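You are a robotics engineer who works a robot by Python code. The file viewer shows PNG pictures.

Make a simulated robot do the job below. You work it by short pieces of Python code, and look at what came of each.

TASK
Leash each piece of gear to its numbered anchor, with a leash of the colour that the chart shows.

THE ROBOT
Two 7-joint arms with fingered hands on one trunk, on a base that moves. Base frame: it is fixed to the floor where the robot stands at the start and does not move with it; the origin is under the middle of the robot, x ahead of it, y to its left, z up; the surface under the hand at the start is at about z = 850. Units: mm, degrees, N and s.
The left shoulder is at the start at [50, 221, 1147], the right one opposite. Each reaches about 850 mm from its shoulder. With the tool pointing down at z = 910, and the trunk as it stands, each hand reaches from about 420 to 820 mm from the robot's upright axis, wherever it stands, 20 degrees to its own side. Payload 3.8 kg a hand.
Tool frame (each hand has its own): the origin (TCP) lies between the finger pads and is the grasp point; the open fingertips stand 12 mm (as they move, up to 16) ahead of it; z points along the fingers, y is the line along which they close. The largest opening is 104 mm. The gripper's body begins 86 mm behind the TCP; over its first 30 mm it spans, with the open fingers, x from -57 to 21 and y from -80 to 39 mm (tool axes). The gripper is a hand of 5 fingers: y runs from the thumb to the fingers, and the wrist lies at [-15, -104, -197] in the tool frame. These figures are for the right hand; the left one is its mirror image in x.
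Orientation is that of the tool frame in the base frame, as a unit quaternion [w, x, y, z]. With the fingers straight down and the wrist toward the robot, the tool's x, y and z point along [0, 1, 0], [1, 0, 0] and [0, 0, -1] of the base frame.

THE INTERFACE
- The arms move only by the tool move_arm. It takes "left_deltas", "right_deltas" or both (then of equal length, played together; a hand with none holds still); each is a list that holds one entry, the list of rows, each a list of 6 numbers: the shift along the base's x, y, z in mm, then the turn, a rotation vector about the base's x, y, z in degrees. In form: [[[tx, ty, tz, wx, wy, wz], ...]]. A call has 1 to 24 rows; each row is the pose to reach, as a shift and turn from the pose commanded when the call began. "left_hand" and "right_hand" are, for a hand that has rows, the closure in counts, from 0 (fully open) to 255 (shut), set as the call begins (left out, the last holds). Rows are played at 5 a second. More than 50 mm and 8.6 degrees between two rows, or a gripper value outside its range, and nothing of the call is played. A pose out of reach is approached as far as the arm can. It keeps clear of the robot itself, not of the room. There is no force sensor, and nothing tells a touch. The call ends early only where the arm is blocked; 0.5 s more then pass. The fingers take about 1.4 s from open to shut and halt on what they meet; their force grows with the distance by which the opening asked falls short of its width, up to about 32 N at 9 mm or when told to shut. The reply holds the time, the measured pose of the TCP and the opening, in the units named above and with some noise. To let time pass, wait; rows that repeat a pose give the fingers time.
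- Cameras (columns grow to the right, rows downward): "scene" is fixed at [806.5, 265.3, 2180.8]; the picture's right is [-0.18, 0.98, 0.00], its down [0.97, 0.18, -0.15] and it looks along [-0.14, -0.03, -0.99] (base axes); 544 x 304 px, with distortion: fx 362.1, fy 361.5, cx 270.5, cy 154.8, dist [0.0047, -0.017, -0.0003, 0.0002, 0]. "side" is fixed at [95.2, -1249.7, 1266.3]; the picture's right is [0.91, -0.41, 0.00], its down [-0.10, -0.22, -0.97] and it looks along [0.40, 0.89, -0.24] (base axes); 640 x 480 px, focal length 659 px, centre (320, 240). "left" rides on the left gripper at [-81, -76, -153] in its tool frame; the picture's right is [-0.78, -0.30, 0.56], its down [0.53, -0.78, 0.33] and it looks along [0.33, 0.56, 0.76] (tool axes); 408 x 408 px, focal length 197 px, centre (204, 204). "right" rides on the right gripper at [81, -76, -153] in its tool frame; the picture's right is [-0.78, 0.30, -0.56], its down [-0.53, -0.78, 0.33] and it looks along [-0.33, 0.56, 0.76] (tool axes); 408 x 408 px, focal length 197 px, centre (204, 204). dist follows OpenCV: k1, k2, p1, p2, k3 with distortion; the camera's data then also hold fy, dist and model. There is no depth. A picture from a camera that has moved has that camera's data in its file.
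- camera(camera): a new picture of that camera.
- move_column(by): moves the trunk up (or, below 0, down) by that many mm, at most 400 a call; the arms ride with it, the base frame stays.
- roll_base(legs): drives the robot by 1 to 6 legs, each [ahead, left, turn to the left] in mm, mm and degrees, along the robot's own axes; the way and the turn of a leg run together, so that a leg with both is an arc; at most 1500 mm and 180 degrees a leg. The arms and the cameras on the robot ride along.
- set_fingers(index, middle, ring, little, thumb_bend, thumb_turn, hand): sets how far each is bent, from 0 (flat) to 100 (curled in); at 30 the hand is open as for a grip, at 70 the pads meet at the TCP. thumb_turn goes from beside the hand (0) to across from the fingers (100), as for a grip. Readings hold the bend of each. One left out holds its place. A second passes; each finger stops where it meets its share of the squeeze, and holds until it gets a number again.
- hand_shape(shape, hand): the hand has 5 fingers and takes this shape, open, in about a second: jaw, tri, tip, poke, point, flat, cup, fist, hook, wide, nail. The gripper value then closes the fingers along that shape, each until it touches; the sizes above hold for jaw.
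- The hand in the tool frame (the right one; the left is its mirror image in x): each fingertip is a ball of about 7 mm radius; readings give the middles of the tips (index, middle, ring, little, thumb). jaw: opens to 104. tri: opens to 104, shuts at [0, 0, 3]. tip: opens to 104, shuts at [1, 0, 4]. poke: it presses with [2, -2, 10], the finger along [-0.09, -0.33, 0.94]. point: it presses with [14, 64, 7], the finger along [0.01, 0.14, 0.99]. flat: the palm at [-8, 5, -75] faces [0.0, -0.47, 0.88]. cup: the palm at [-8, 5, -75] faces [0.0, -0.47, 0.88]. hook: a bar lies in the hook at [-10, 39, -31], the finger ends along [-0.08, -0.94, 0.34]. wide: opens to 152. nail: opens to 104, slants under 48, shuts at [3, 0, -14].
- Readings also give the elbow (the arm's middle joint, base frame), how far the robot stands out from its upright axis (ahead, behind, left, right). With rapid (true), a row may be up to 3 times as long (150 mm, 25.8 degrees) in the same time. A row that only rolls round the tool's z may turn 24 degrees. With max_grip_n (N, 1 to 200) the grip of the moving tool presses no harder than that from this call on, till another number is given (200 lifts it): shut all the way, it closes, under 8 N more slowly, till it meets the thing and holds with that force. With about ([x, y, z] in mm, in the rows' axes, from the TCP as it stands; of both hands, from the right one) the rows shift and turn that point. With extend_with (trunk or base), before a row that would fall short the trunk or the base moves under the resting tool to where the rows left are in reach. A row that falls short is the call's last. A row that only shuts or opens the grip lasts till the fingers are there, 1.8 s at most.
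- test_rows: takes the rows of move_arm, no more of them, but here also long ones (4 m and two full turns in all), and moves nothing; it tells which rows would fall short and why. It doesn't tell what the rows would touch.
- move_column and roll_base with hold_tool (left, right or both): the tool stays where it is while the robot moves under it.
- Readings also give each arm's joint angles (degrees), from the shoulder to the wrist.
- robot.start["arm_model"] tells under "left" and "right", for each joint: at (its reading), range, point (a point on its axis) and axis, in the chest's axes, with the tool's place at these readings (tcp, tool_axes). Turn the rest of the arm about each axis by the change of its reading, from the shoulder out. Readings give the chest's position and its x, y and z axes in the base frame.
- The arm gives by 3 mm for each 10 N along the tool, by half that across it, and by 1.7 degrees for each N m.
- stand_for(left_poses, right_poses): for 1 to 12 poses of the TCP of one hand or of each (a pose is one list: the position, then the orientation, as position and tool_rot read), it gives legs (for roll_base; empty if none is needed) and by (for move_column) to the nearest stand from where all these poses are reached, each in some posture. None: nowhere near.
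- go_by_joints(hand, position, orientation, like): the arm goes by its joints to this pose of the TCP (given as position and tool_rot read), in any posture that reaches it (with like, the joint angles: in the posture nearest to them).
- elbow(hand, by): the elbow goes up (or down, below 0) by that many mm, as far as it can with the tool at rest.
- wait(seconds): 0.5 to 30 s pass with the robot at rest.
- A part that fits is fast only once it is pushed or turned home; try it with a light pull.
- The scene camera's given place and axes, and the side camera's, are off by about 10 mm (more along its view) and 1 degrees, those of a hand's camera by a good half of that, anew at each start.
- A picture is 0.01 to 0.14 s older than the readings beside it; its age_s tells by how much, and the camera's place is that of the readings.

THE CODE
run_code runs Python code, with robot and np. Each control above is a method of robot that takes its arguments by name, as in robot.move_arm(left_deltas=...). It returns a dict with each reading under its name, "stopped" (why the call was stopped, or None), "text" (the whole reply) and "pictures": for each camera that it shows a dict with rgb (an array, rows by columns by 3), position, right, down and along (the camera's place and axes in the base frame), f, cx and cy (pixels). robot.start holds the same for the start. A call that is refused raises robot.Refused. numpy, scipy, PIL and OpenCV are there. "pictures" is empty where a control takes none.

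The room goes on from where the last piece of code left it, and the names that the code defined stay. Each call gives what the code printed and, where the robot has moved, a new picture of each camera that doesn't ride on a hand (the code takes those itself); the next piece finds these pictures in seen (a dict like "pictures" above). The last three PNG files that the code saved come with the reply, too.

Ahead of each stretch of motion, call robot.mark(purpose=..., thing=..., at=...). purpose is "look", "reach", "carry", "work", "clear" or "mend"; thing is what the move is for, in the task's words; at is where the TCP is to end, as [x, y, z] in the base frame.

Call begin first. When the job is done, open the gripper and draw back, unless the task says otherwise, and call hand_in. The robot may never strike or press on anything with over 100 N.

Request:
begin()

```text
The code runs in /workdir/runs/start0.
time: 0.0
left_position: [388.1, 407.6, 1151.4]
left_tool_rot: [0.0, 0.708, 0.706, 0.0]
left_grip_width: 103.8
left_shape: jaw
left_bend: [30.0, 30.0, 30.0, 30.0, 30.0, 97.0]
left_fingertips: [[-6.0, 57.5, 3.1], [10.2, 58.7, 3.4], [28.0, 60.3, 0.1], [43.1, 57.8, -19.0], [0.5, -59.1, 2.6]]
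left_joint angles: [17.9, 77.0, 37.1, 118.6, 84.1, -103.5, 20.9]
left_elbow: [83.1, 511.0, 1102.0]
right_position: [561.2, -58.2, 1114.8]
right_tool_rot: [-0.001, 0.707, 0.707, 0.0]
right_grip_width: 103.5
right_shape: jaw
right_bend: [30.0, 30.0, 30.0, 30.0, 30.0, 97.0]
right_fingertips: [[5.8, 57.9, 3.1], [-11.3, 59.1, 4.8], [-27.8, 59.4, 0.3], [-43.3, 57.0, -19.3], [0.5, -58.7, 1.8]]
right_joint angles: [99.1, 28.0, -63.9, 95.1, -120.8, 98.8, -122.7]
right_elbow: [320.4, -335.3, 1164.0]
trunk travel left (down, up): [-225.0, 231.0]
robot x, y, heading: [2.4, -4.0, 0.0]
stands out: [638.0, 316.0, 578.0, 410.0]
chest position: [11.4, -0.0, 1152.1]
chest axes: [[0.99, 0.0, -0.1411], [0.0, 1.0, -0.0001], [0.1411, 0.0001, 0.99]]
at 0 s; pictures: scene, side
```

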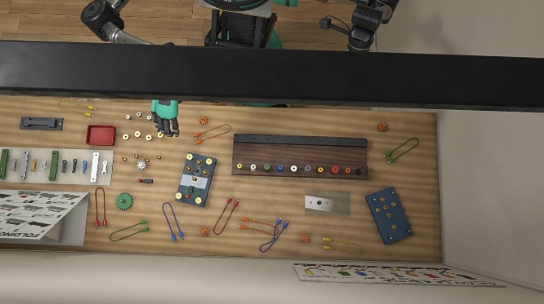

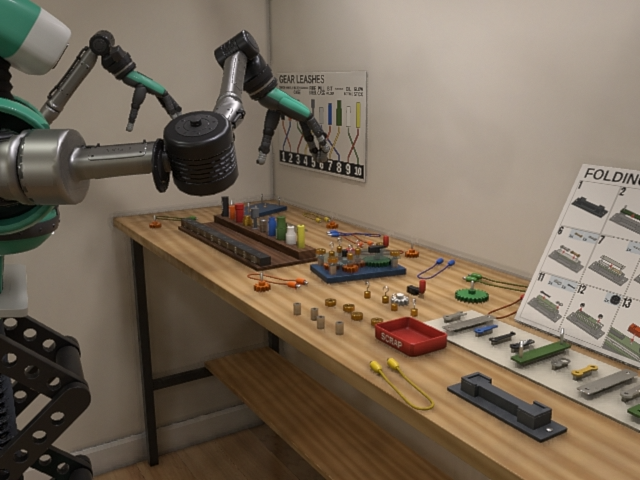

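```python
import numpy as np, cv2
from PIL import Image
print(robot.start.keys())
for k,v in robot.start['pictures'].items():
    print(k,{kk:(vv if kk!='rgb' else vv.shape) for kk,vv in v.items()})
def save(p,name,s=3,crop=None):
    im=p['rgb'] if isinstance(p,dict) else p
    if crop: im=im[crop[1]:crop[3],crop[0]:crop[2]]
    im=cv2.resize(im,None,fx=s,fy=s,interpolation=cv2.INTER_CUBIC)
    Image.fromarray(im).save(name)
L=robot.camera(camera='left'); R=robot.camera(camera='right')
print(L['text'])
save(robot.start['pictures']['scene'],'scene.png',3)
save(L['pictures']['left'],'l.png',2.5)
save(R['pictures']['right'],'r.png',2.5)
print(robot.start['arm_model'])
```

```text
dict_keys(['stopped', 'text', 'time', 'left_position', 'left_tool_rot', 'left_grip_width', 'left_shape', 'left_bend', 'left_fingertips', 'left_joint angles', 'left_elbow', 'right_position', 'right_tool_rot', 'right_grip_width', 'right_shape', 'right_bend', 'right_fingertips', 'right_joint angles', 'right_elbow', 'trunk travel left (down, up)', 'robot x, y, heading', 'stands out', 'chest position', 'chest axes', 'pictures', 'arm_model'])
scene {'position': array([ 806.5,  265.3, 2180.8]), 'right': array([-0.1779,  0.9841,  0.    ]), 'down': array([ 0.9733,  0.1759, -0.1473]), 'along': array([-0.1449, -0.0262, -0.9891]), 'f': 362.1, 'cx': 270.5, 'cy': 154.8, 'fy': 361.5, 'dist': array([ 0.0047, -0.017 , -0.0003,  0.0002,  0.    ]), 'model': 'radial', 'age_s': 0.128, 'rgb': (304, 544, 3)}
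right {'position': array([ 485.6,   22.8, 1267.1]), 'right': array([ 0.2956, -0.7759,  0.5574]), 'down': array([-0.7767, -0.5349, -0.3326]), 'along': array([ 0.5562, -0.3346, -0.7608]), 'f': 197.1, 'cx': 204.0, 'cy': 204.0, 'age_s': 0.135, 'rgb': (408, 408, 3)}
left {'position': array([ 310.7,  327.1, 1302.4]), 'right': array([-0.2976, -0.7749, -0.5575]), 'down': array([-0.7772,  0.5359, -0.3299]), 'along': array([ 0.5544,  0.3351, -0.7617]), 'f': 197.1, 'cx': 204.0, 'cy': 204.0, 'age_s': 0.13, 'rgb': (408, 408, 3)}
side {'position': array([   95.2, -1249.7,  1266.3]), 'right': array([ 0.9117, -0.4109,  0.    ]), 'down': array([-0.0975, -0.2164, -0.9714]), 'along': array([ 0.3991,  0.8857, -0.2373]), 'f': 659.4, 'cx': 320.0, 'cy': 240.0, 'age_s': 0.115, 'rgb': (480, 640, 3)}
taken
{'left': {'at': [17.86, 76.97, 37.11, 118.59, 84.1, -103.54, 20.88], 'range': [[-66.0, 170.0], [-23.0, 147.0], [-147.0, 147.0], [2.0, 144.0], [-164.0, 164.0], [-115.0, 115.0], [-172.0, 172.0]], 'point': [[39.7, 152.0, 0.2], [39.7, 221.0, 0.2], [45.8, 306.3, -18.5], [77.0, 509.5, -38.6], [136.8, 500.3, 52.1], [242.8, 423.0, 232.5], [281.7, 422.9, 193.7]], 'axis': [[0.0, -1.0, -0.0001], [0.9517, 0.0, 0.3069], [-0.0692, -0.9743, 0.2145], [0.8127, -0.1797, -0.5543], [-0.4749, 0.3469, -0.8088], [-0.2523, -0.9341, -0.2525], [-0.7085, 0.0006, 0.7057]], 'slides': [False, False, False, False, False, False, False], 'tcp': [374.0, 407.9, 51.9], 'tool_axes': [[0.0009, 1.0, 0.0], [0.99, -0.0009, 0.1411], [0.1411, -0.0001, -0.99]]}, 'right': {'at': [99.14, 28.04, -63.92, 95.13, -120.84, 98.84, -122.69], 'range': [[-66.0, 170.0], [-23.0, 147.0], [-147.0, 147.0], [2.0, 144.0], [-164.0, 164.0], [-115.0, 115.0], [-172.0, 172.0]], 'point': [[39.7, -152.2, 0.2], [39.7, -221.2, 0.2], [116.0, -262.4, 12.5], [304.4,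 -335.0, 56.0], [359.1, -259.5, 112.5], [418.8, -74.1, 221.1], [457.8, -74.1, 182.3]], 'axis': [[0.0, -1.0, -0.0001], [0.159, 0.0001, -0.9873], [0.8714, -0.4701, 0.1403], [-0.3469, -0.3881, 0.8539], [0.2676, 0.8316, 0.4867], [-0.594, 0.5401, -0.5962], [0.7085, 0.0002, -0.7057]], 'slides': [False, False, False, False, False, False, False], 'tcp': [550.0, -59.0, 40.6], 'tool_axes': [[-0.0001, 1.0, 0.0001], [0.99, 0.0, 0.1412], [0.1412, 0.0002, -0.99]]}}
at 0 s; pictures: scene.png, l.png, r.png
```

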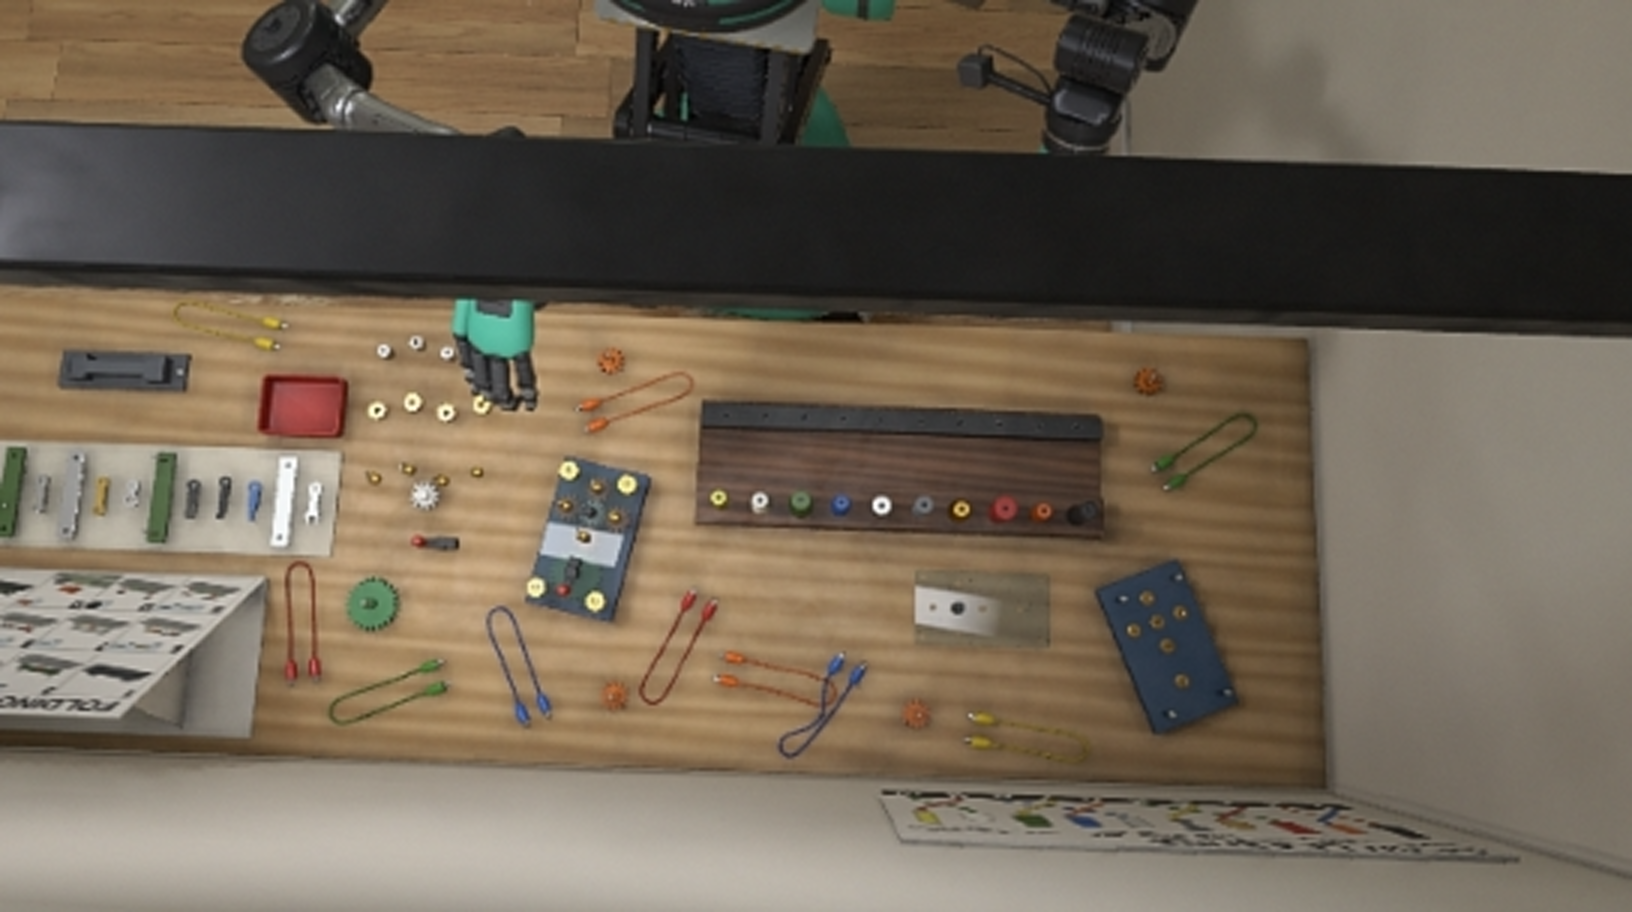

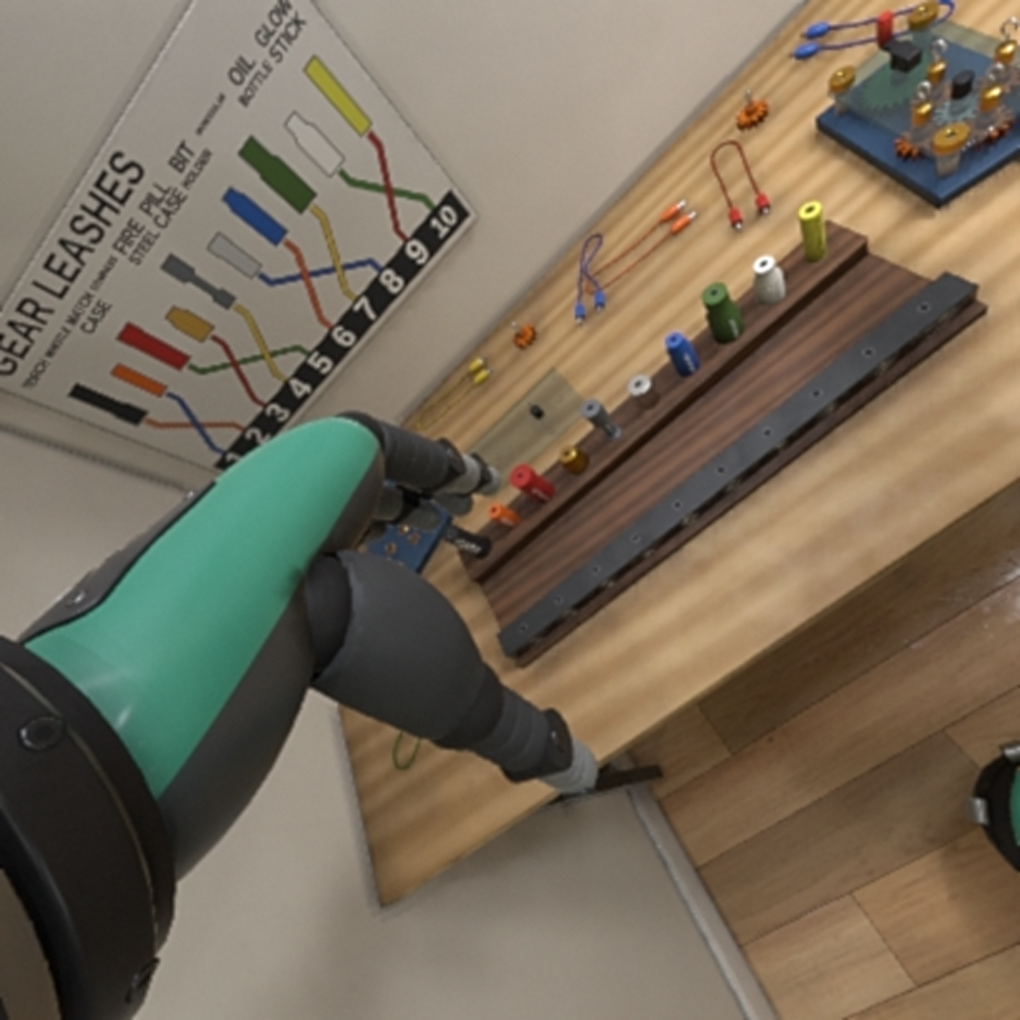

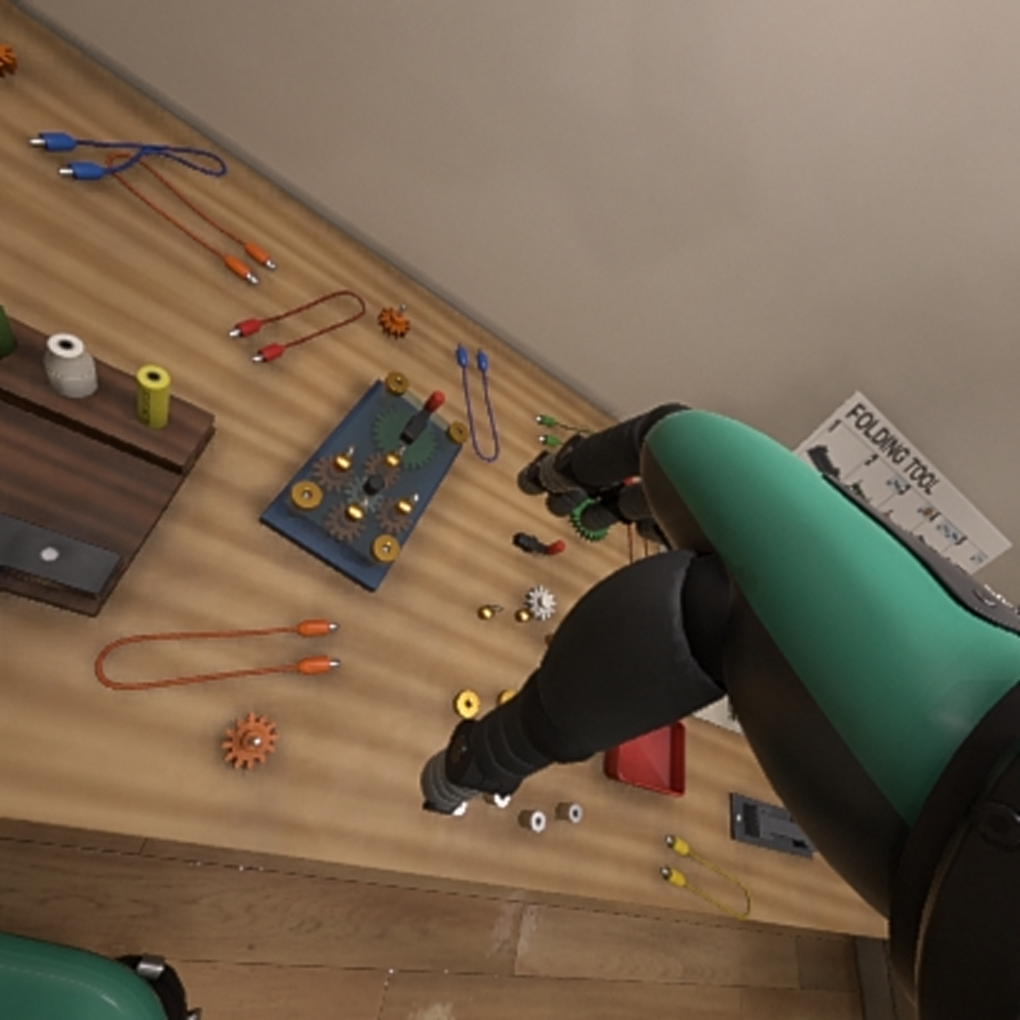

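```python
def avgcam(name,n=6):
    ps=[robot.camera(camera=name)['pictures'][name] for i in range(n)]
    p=dict(ps[-1]); p['rgb']=np.mean([q['rgb'].astype(float) for q in ps],0).round().astype(np.uint8)
    for k in ['position','right','down','along']:
        p[k]=np.mean([q[k] for q in ps],0)
    return p
P0={n:avgcam(n) for n in ['scene','side','left','right']}
def proj(p,X):
    X=np.asarray(X,float); d=X-p['position']
    z=d@p['along']; x=d@p['right']/z; y=d@p['down']/z
    if 'dist' in p:
        k1,k2,p1,p2,k3=p['dist']; r2=x*x+y*y; k=1+k1*r2+k2*r2*r2+k3*r2**3
        x,y=x*k+2*p1*x*y+p2*(r2+2*x*x), y*k+p1*(r2+2*y*y)+2*p2*x*y
    return np.stack([p['f']*x+p['cx'],p.get('fy',p['f'])*y+p['cy']],-1)
def ray(p,uv):
    x=(uv[0]-p['cx'])/p['f']; y=(uv[1]-p['cy'])/p.get('fy',p['f'])
    if 'dist' in p:
        x,y=cv2.undistortPoints(np.array([[[x,y]]],float),np.eye(3),np.array(p['dist']))[0,0]
    d=p['right']*x+p['down']*y+p['along']; return d/np.linalg.norm(d)
def onz(p,uv,z):
    d=ray(p,uv); return p['position']+d*(z-p['position'][2])/d[2]
def rectify(p,o,u,v,W,H,interp=cv2.INTER_CUBIC):
    ii,jj=np.meshgrid(np.arange(W),np.arange(H))
    X=np.asarray(o,float)+ii[...,None]*np.asarray(u,float)+jj[...,None]*np.asarray(v,float)
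    uv=proj(p,X).astype(np.float32)
    return cv2.remap(p['rgb'],uv[...,0],uv[...,1],interp)
print(onz(P0['scene'],(1328/3,790/3),850),onz(P0['scene'],(1310/3,340/3),850),onz(P0['scene'],(100/3,745/3),850),onz(P0['scene'],(100/3,292/3),850))
im=rectify(P0['left'],[945,850,1350],[0,-0.5,0],[0,0,-0.5],1400,1000)
Image.fromarray(im).save('chart.png')
save(P0['side'],'side.png',4,(130,60,480,340))
save(P0['side'],'side2.png',8,(270,60,380,190))
```

```text
[887.4736185  902.24511577 850.        ] [343.80783829 819.66833402 850.        ] [1097.26851941 -546.53438884  850.        ] [ 554.287704  -699.1559289  850.       ]
at 0 s; pictures: chart.png, side.png, side2.png
```

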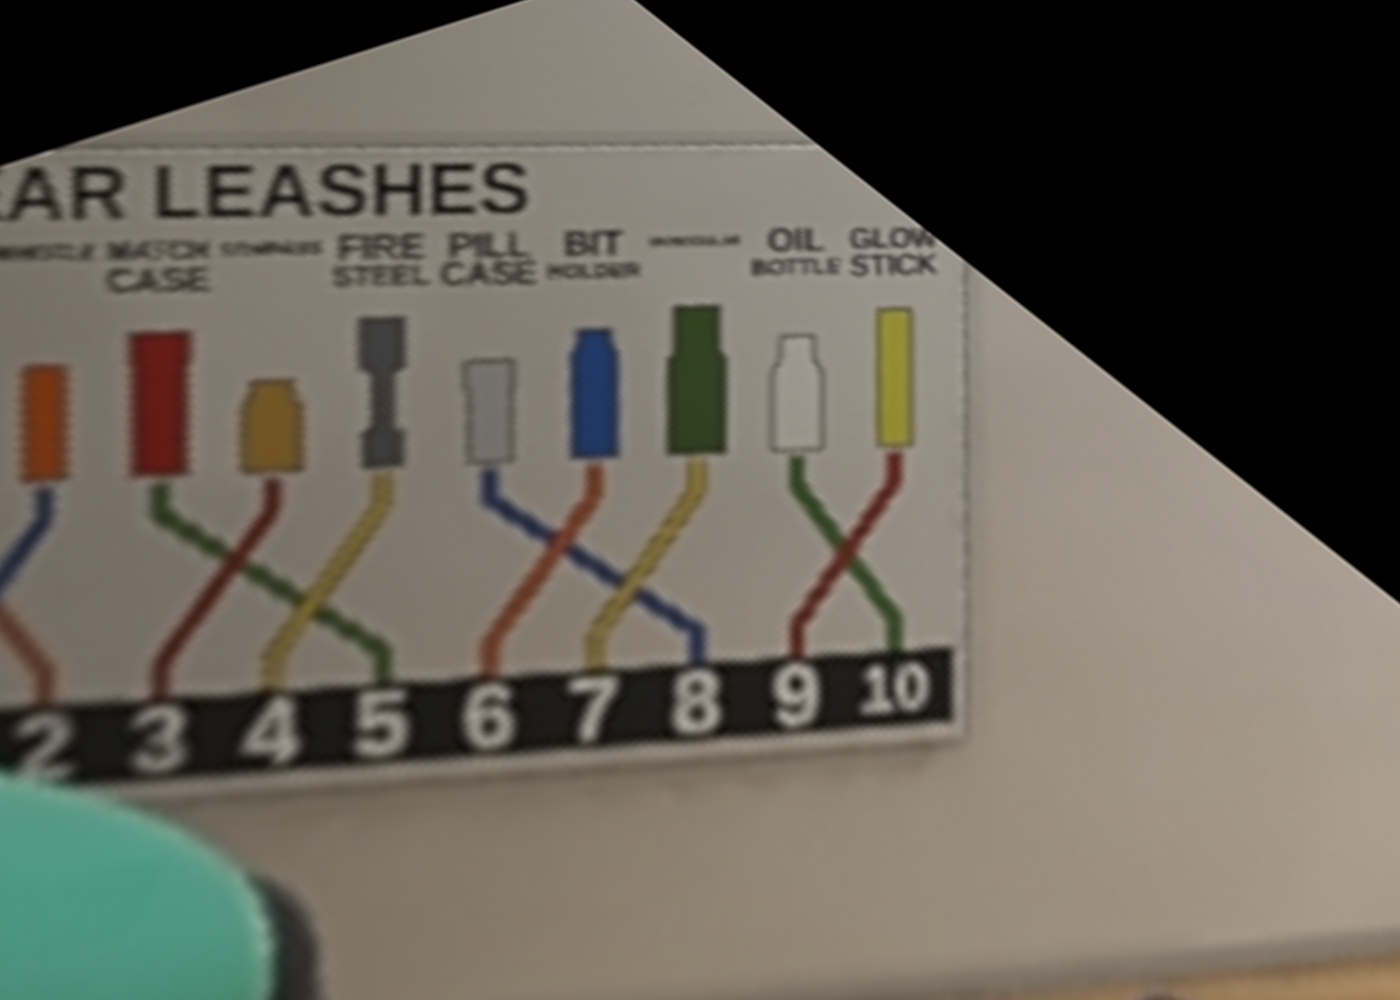

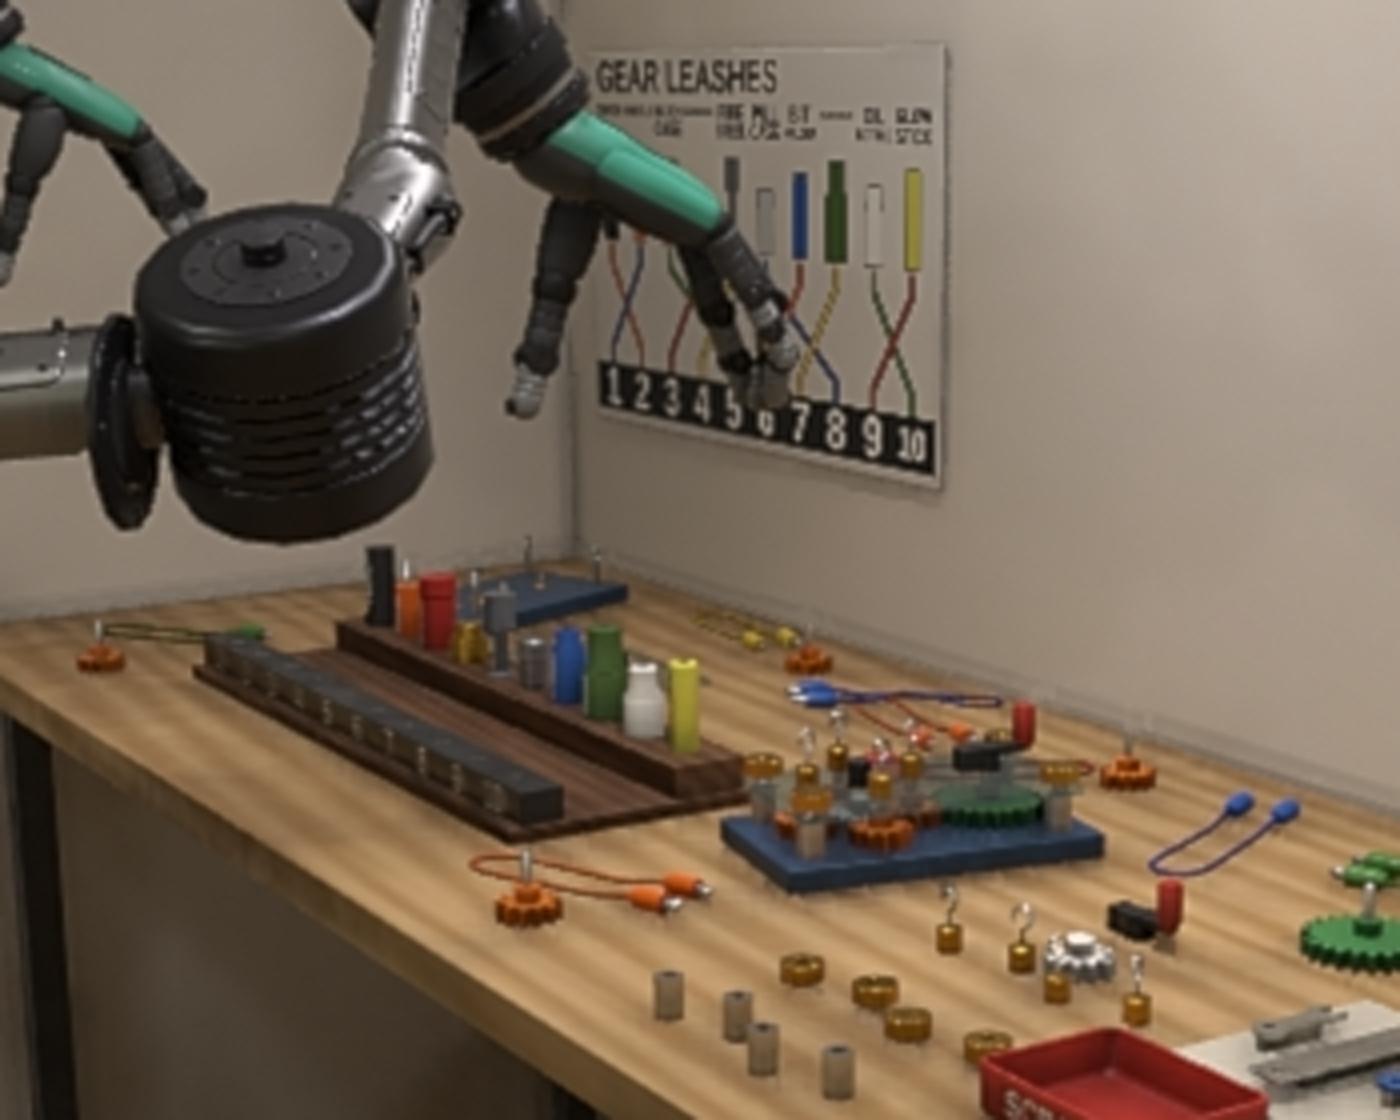

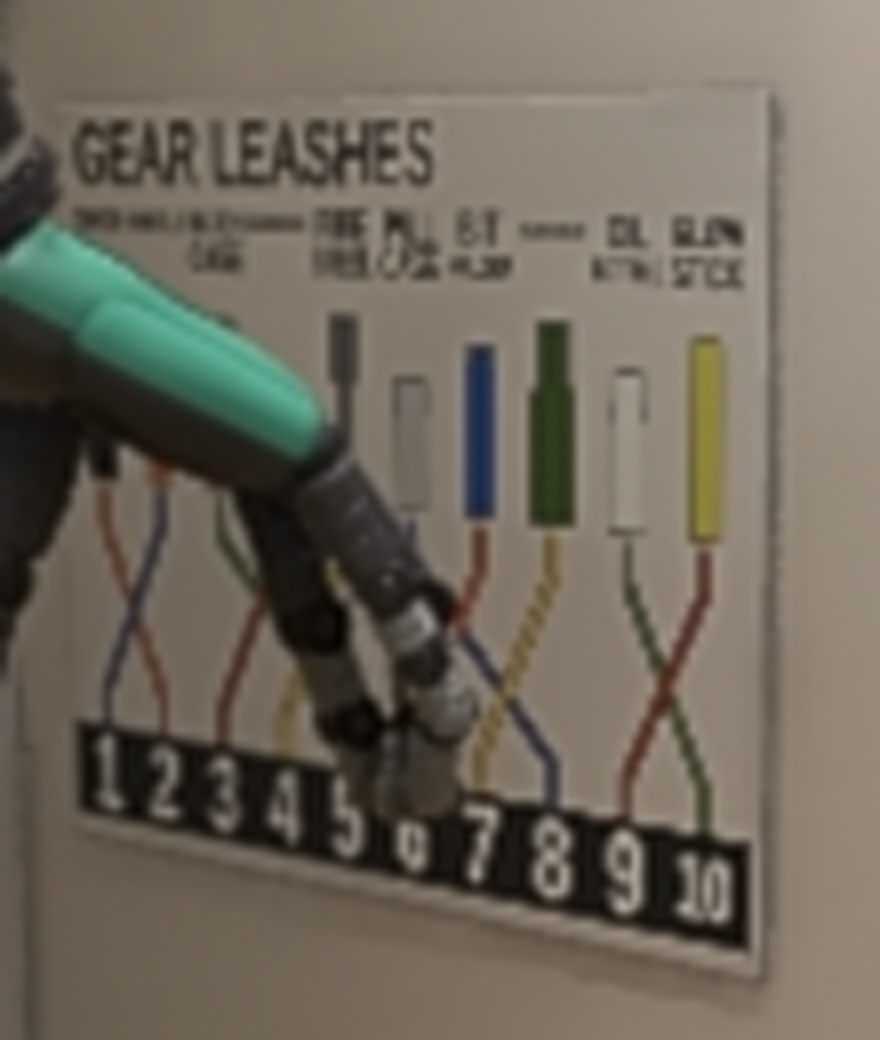

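```python
th=np.radians(8.6)
U=np.array([np.cos(th),np.sin(th),0]); V=np.array([-np.sin(th),np.cos(th),0]); Z=np.array([0,0,1.])
def topview(p,u0,u1,v0,v1,z=853,s=1.0,grid=50,name=None):
    # picture: up = +u, left = +v
    W=int((v1-v0)*s); H=int((u1-u0)*s)
    im=rectify(p,U*u1+V*v1+Z*z,-V/s,-U/s,W,H)
    if grid:
        for u in range(int(np.ceil(u0/grid))*grid,int(u1)+1,grid):
            y=int((u1-u)*s); cv2.line(im,(0,y),(12,y),(255,255,255),1); cv2.putText(im,str(u),(14,y+4),0,0.45,(255,255,255),1)
        for v in range(int(np.ceil(v0/grid))*grid,int(v1)+1,grid):
            x=int((v1-v)*s); cv2.line(im,(x,0),(x,12),(255,255,255),1); cv2.putText(im,str(v),(x-14,26),0,0.45,(255,255,255),1)
        for u in range(int(np.ceil(u0/grid))*grid,int(u1)+1,grid):
            for v in range(int(np.ceil(v0/grid))*grid,int(v1)+1,grid):
                cv2.circle(im,(int((v1-v)*s),int((u1-u)*s)),1,(255,255,255),-1)
    if name: Image.fromarray(im).save(name)
    return im
topview(P0['scene'],420,1050,-750,800,s=1.2,name='t_scene.png')
topview(P0['left'],420,1050,-100,800,s=1.8,name='t_left.png')
topview(P0['right'],420,1050,-750,300,s=1.6,name='t_right.png');
```

```text
at 0 s; pictures: t_scene.png, t_left.png, t_right.png
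```

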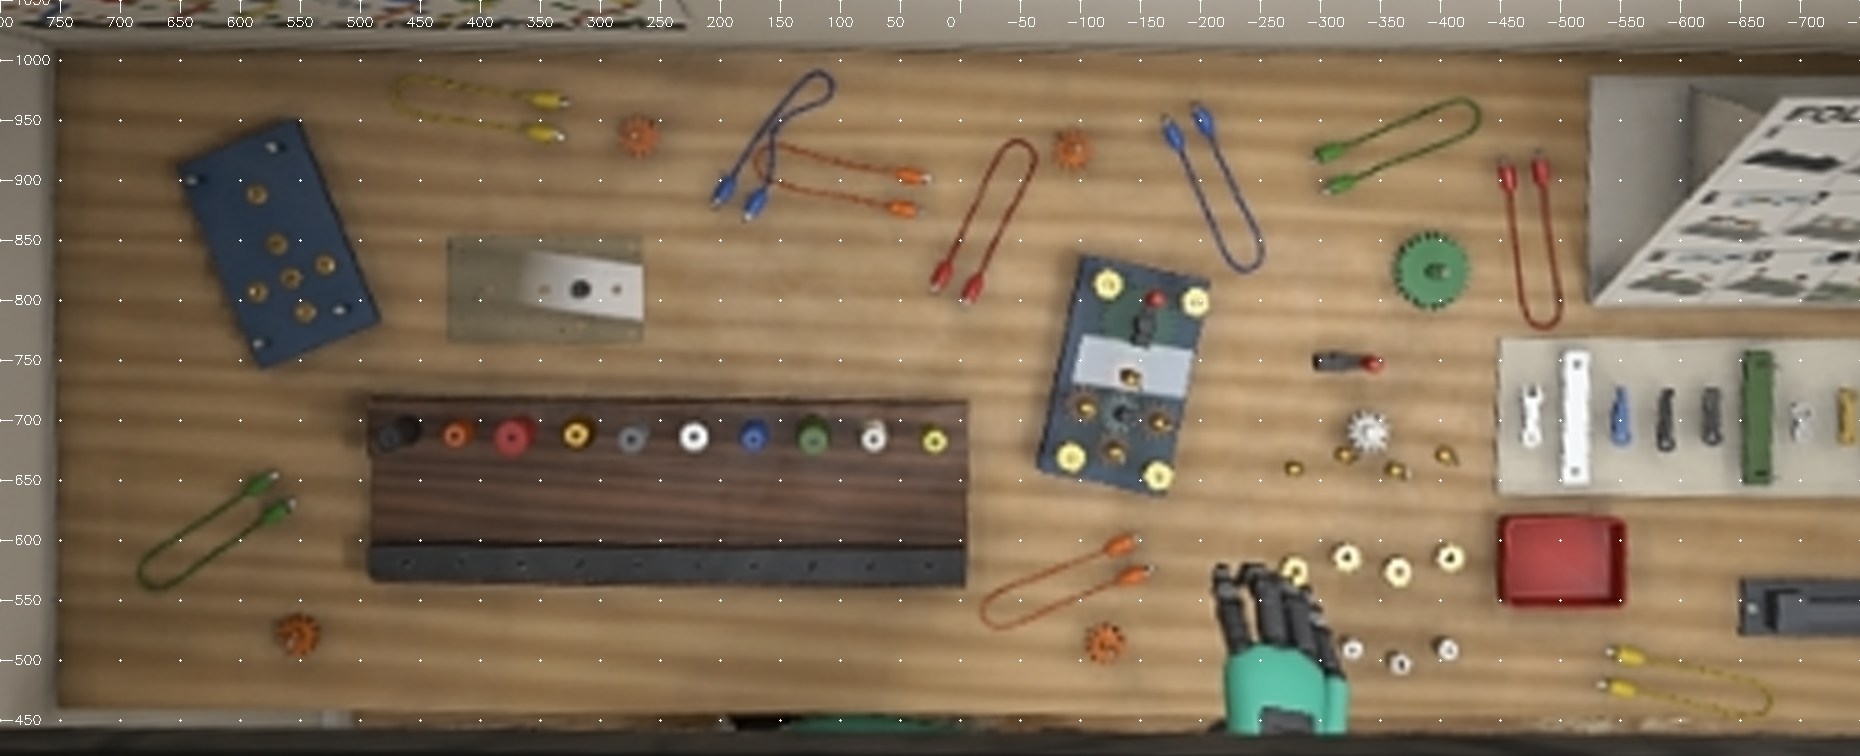

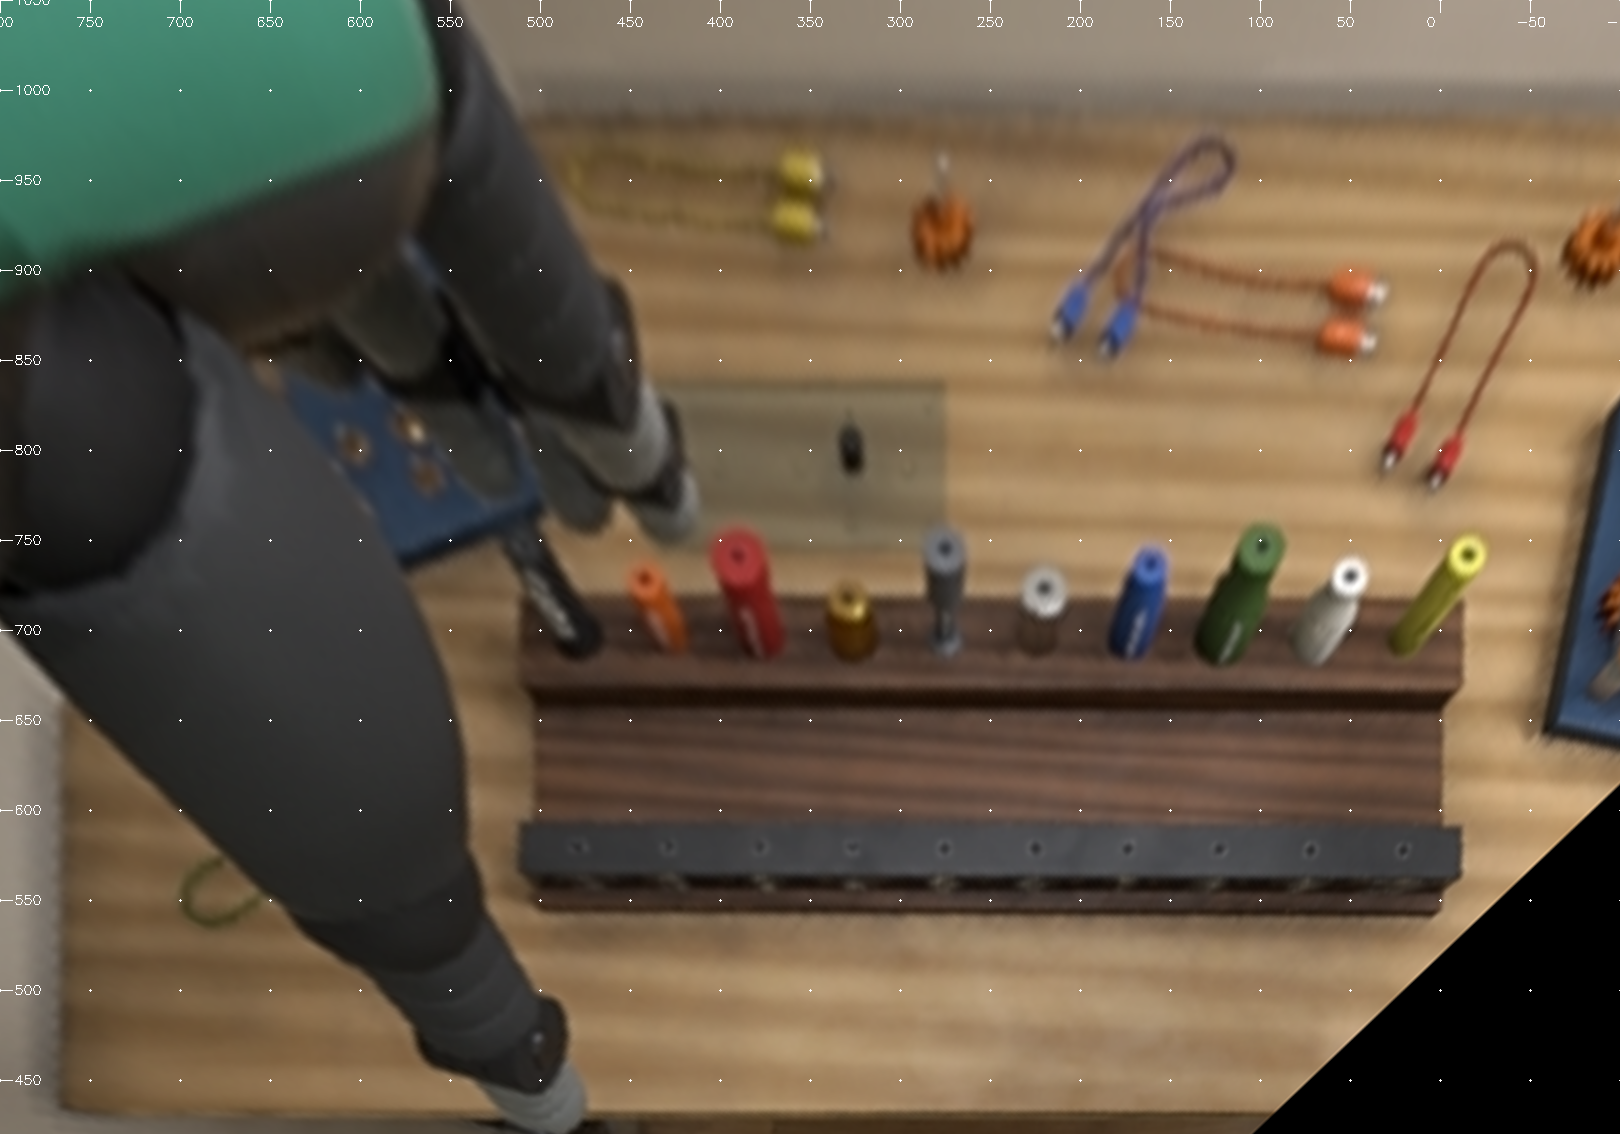

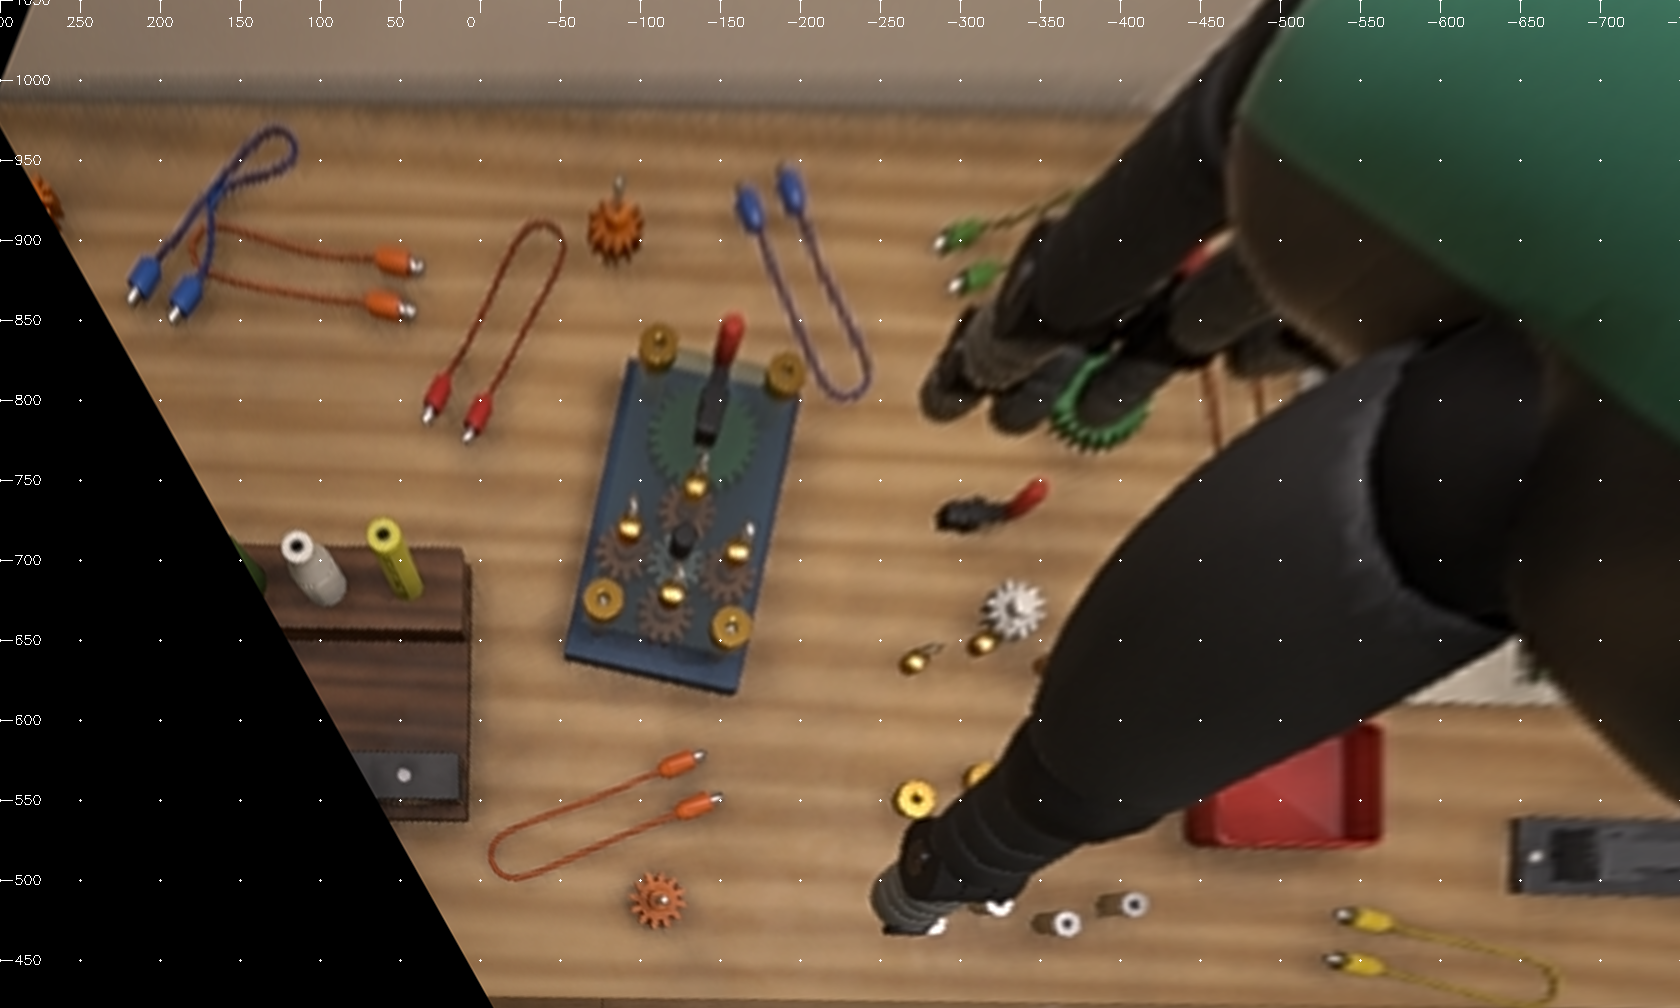

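```python
P0={n:avgcam(n,16) for n in ['scene','side','left','right']}
a=topview(P0['right'],520,600,-170,-90,z=856,s=8,grid=10)
b=topview(P0['right'],760,840,-20,60,z=856,s=8,grid=10)
Image.fromarray(np.hstack([a,b])).save('a.png')
s1=cv2.resize(P0['side']['rgb'][262:302,240:320],None,fx=16,fy=16,interpolation=cv2.INTER_CUBIC)
s2=cv2.resize(P0['side']['rgb'][350:415,360:440],None,fx=16,fy=16,interpolation=cv2.INTER_CUBIC)
Image.fromarray(np.vstack([s1,s2])).save('b.png')
im=rectify(P0['left'],U*550+V*520+Z*895,-V/3.,-Z/3.,1620,180)
im2=rectify(P0['side'],U*550+V*520+Z*895,-V/3.,-Z/3.,1620,180)
im=np.clip(np.vstack([im,im2]).astype(float)*2,0,255).astype(np.uint8)
Image.fromarray(im).save('c.png')
```

```text
at 0 s; pictures: a.png, b.png, c.png
```

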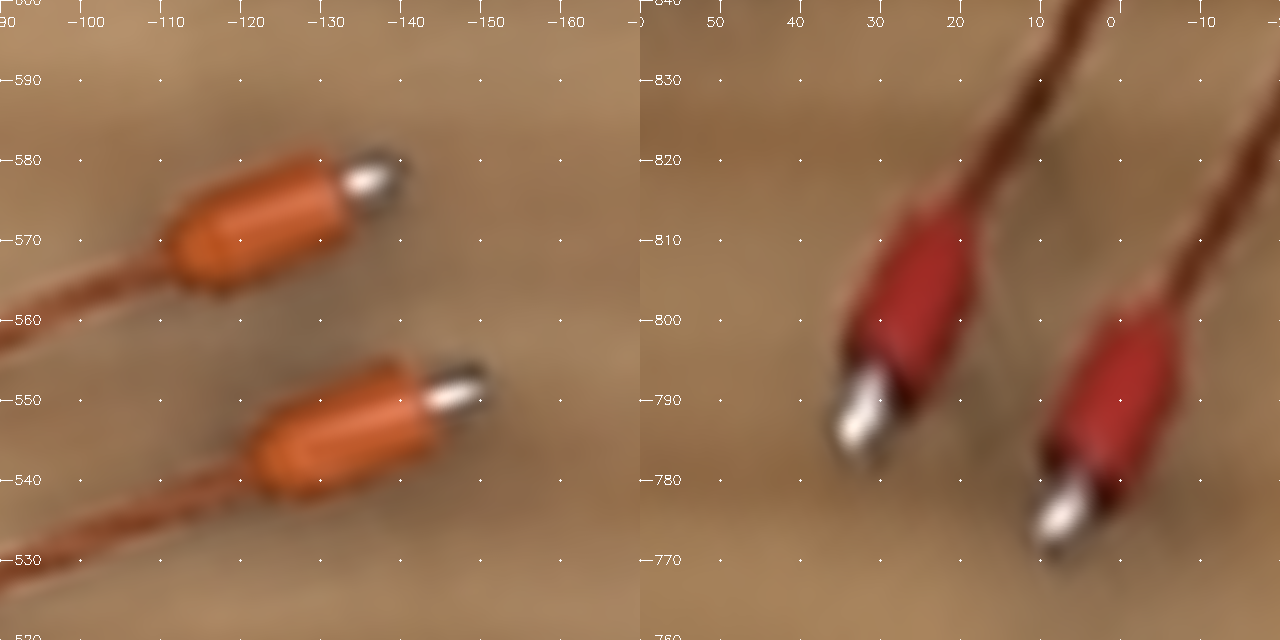

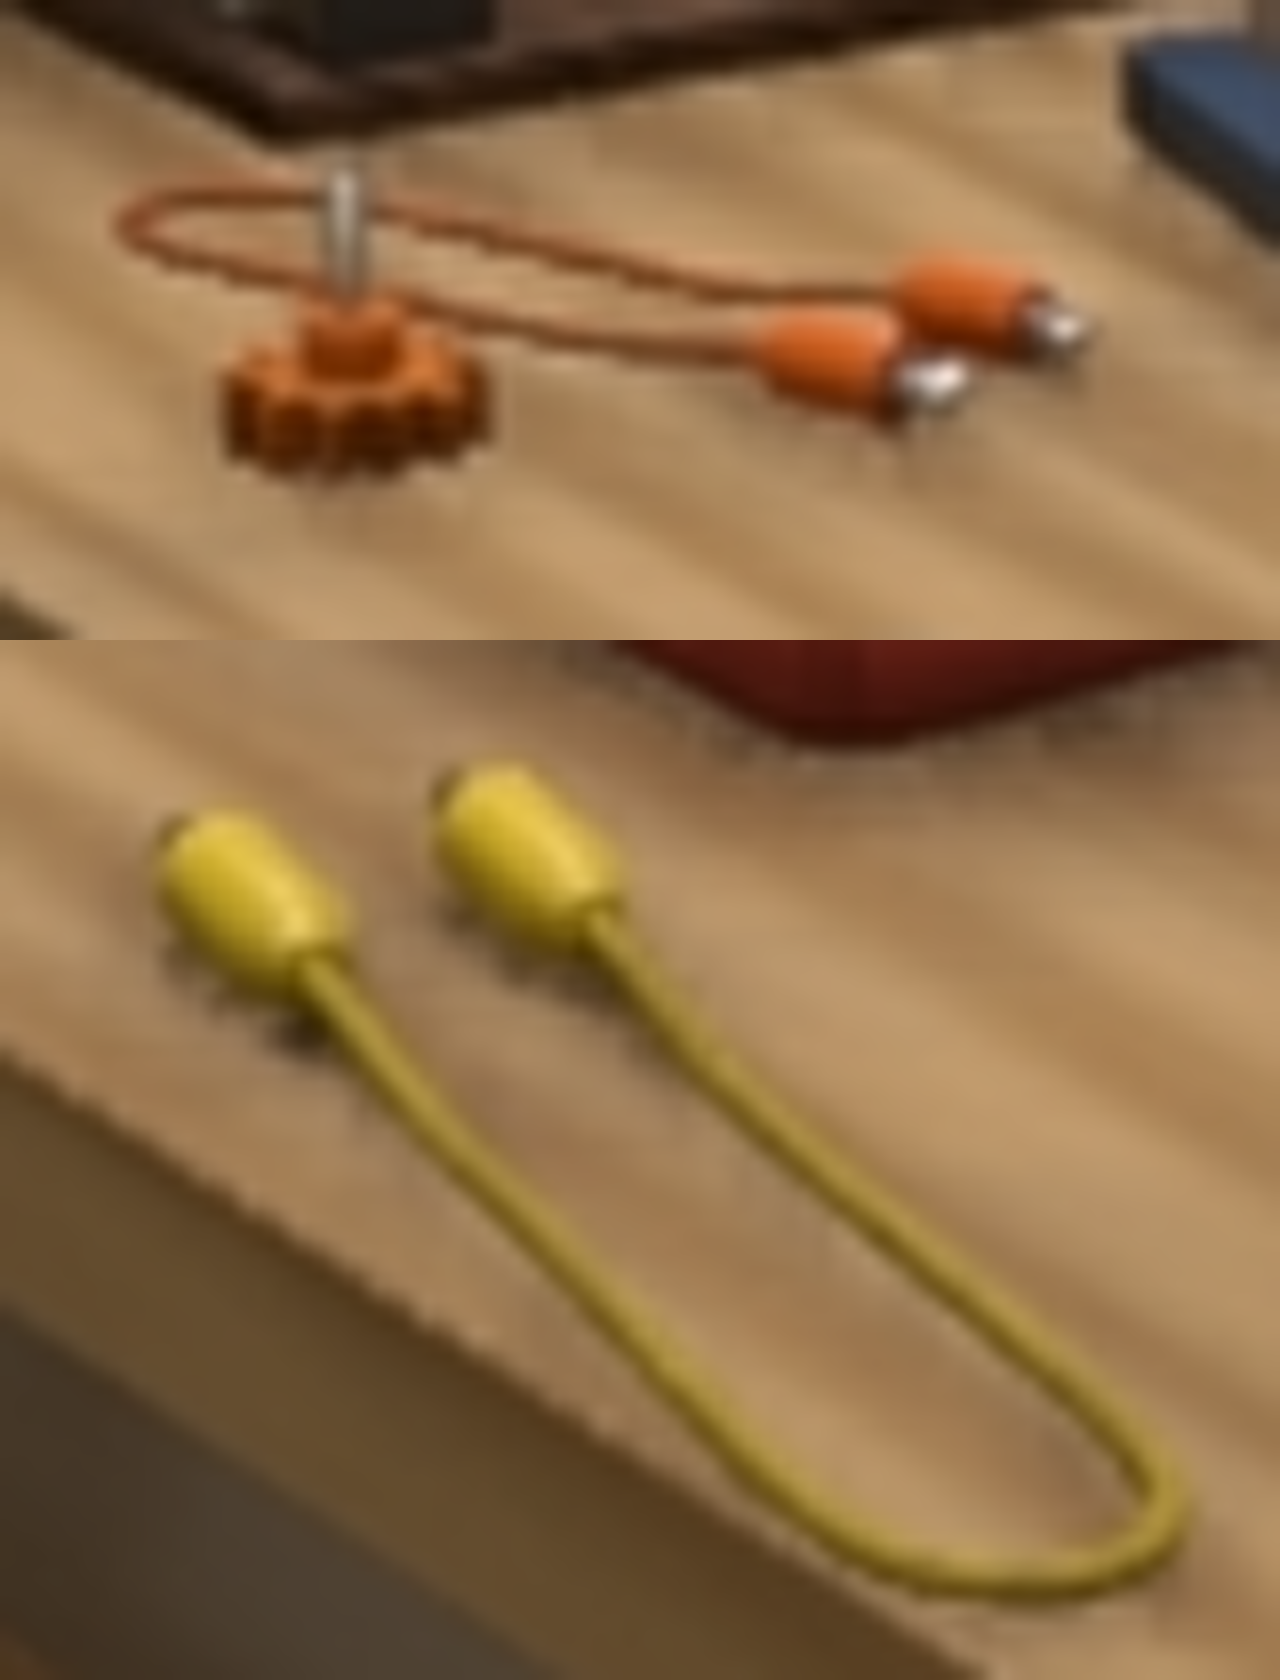

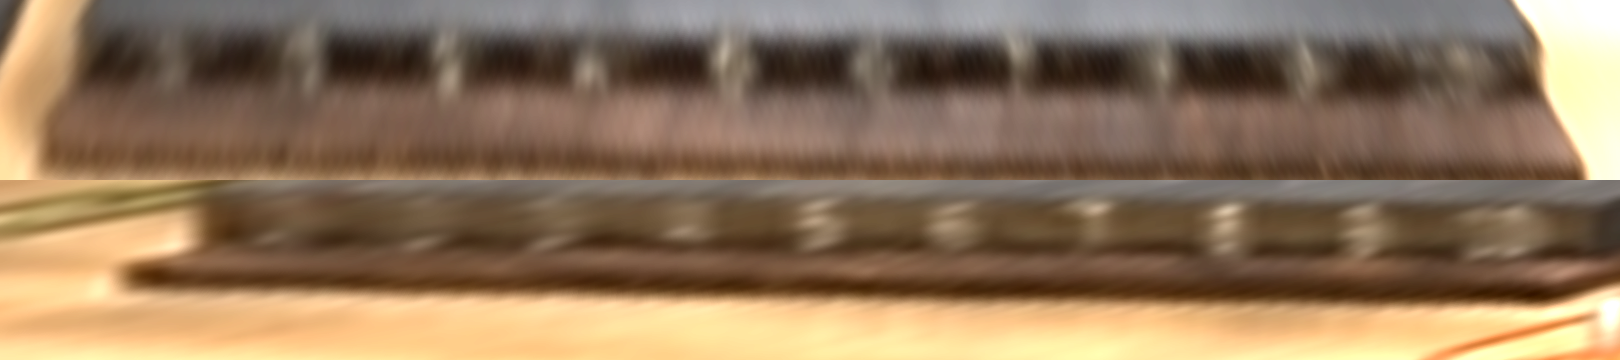

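```python
from scipy.optimize import least_squares
from scipy.spatial.transform import Rotation as Rot
from scipy import ndimage as ndi
def blob(p,uv,sig=1.0,dark=True,rad=2.0):
    g=p['rgb'].astype(np.float32).mean(2)
    x0,y0=int(round(uv[0]))-10,int(round(uv[1]))-10
    x0=max(x0,0);y0=max(y0,0)
    sub=g[y0:y0+21,x0:x0+21]
    S=10
    big=cv2.resize(sub,None,fx=S,fy=S,interpolation=cv2.INTER_CUBIC)
    r=ndi.gaussian_laplace(big,sig*S)*(1 if dark else -1)
    yy,xx=np.mgrid[:big.shape[0],:big.shape[1]]
    X=(xx+.5)/S-.5+x0; Y=(yy+.5)/S-.5+y0
    r[(X-uv[0])**2+(Y-uv[1])**2>rad**2]=-1e9
    i=np.argmax(r); return np.array([X.flat[i],Y.flat[i]])
def c(xy,s): return (np.array(xy,float)+.5)/s-.5
obs0={'left':{},'right':{},'scene':{},'side':{}}
gl={10:(811,210),9:(764,264),8:(715,293),7:(674,341),6:(640,385),5:(591,407),4:(568,454),3:(520,477),2:(494,512)}
al={10:(924,308),9:(868,353),8:(818,394),7:(767,433),6:(721,470),5:(678,505),4:(637,538),3:(597,570),2:(560,601),1:(524,631)}
for k,v in gl.items(): obs0['left']['g%d'%k]=blob(P0['left'],c(v,2.5))
for k,v in al.items(): obs0['left']['a%d'%k]=blob(P0['left'],c(v,2.5),0.8)
obs0['right']['g10']=blob(P0['right'],c((153,376),2.5),1.3); obs0['right']['g9']=blob(P0['right'],c((65,345),2.5),1.3); obs0['right']['a10']=blob(P0['right'],c((49,554),2.5),2,False)
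gs={10:(718,497),9:(759,500),8:(800,502),7:(841,504),6:(881,505),5:(923,506),4:(961,510),3:(1004,509),2:(1044,513),1:(1085,513)}
for k,v in gs.items(): obs0['scene']['g%d'%k]=blob(P0['scene'],c(v,3),0.7,True,1.2)
for k in range(1,11): obs0['scene']['a%d'%k]=blob(P0['scene'],c((726+(10-k)*39,415+(10-k)*1.2),3),0.7,True,1.5)
def show(p,pts,name,s=6,crop=None,lab=True):
    if crop is None: crop=(0,0,p['rgb'].shape[1],p['rgb'].shape[0])
    im=cv2.resize(p['rgb'][crop[1]:crop[3],crop[0]:crop[2]],None,fx=s,fy=s,interpolation=cv2.INTER_CUBIC)
    for k,v in pts.items():
        x,y=(np.array(v)-crop[:2]+.5)*s-.5
        cv2.drawMarker(im,(int(round(x)),int(round(y))),(0,255,255),cv2.MARKER_CROSS,7,1)
        if lab: cv2.putText(im,str(k),(int(x)+8,int(y)-8),0,0.45,(0,255,255),1)
    if name: Image.fromarray(im).save(name)
    return im
show(P0['left'],obs0['left'],'a.png',6,(170,60,400,280))
show(P0['scene'],obs0['scene'],'b.png',10,(225,125,380,185))
save(P0['side'],'c.png',10,(170,185,330,280))
```

```text
at 0 s; pictures: a.png, b.png, c.png
```

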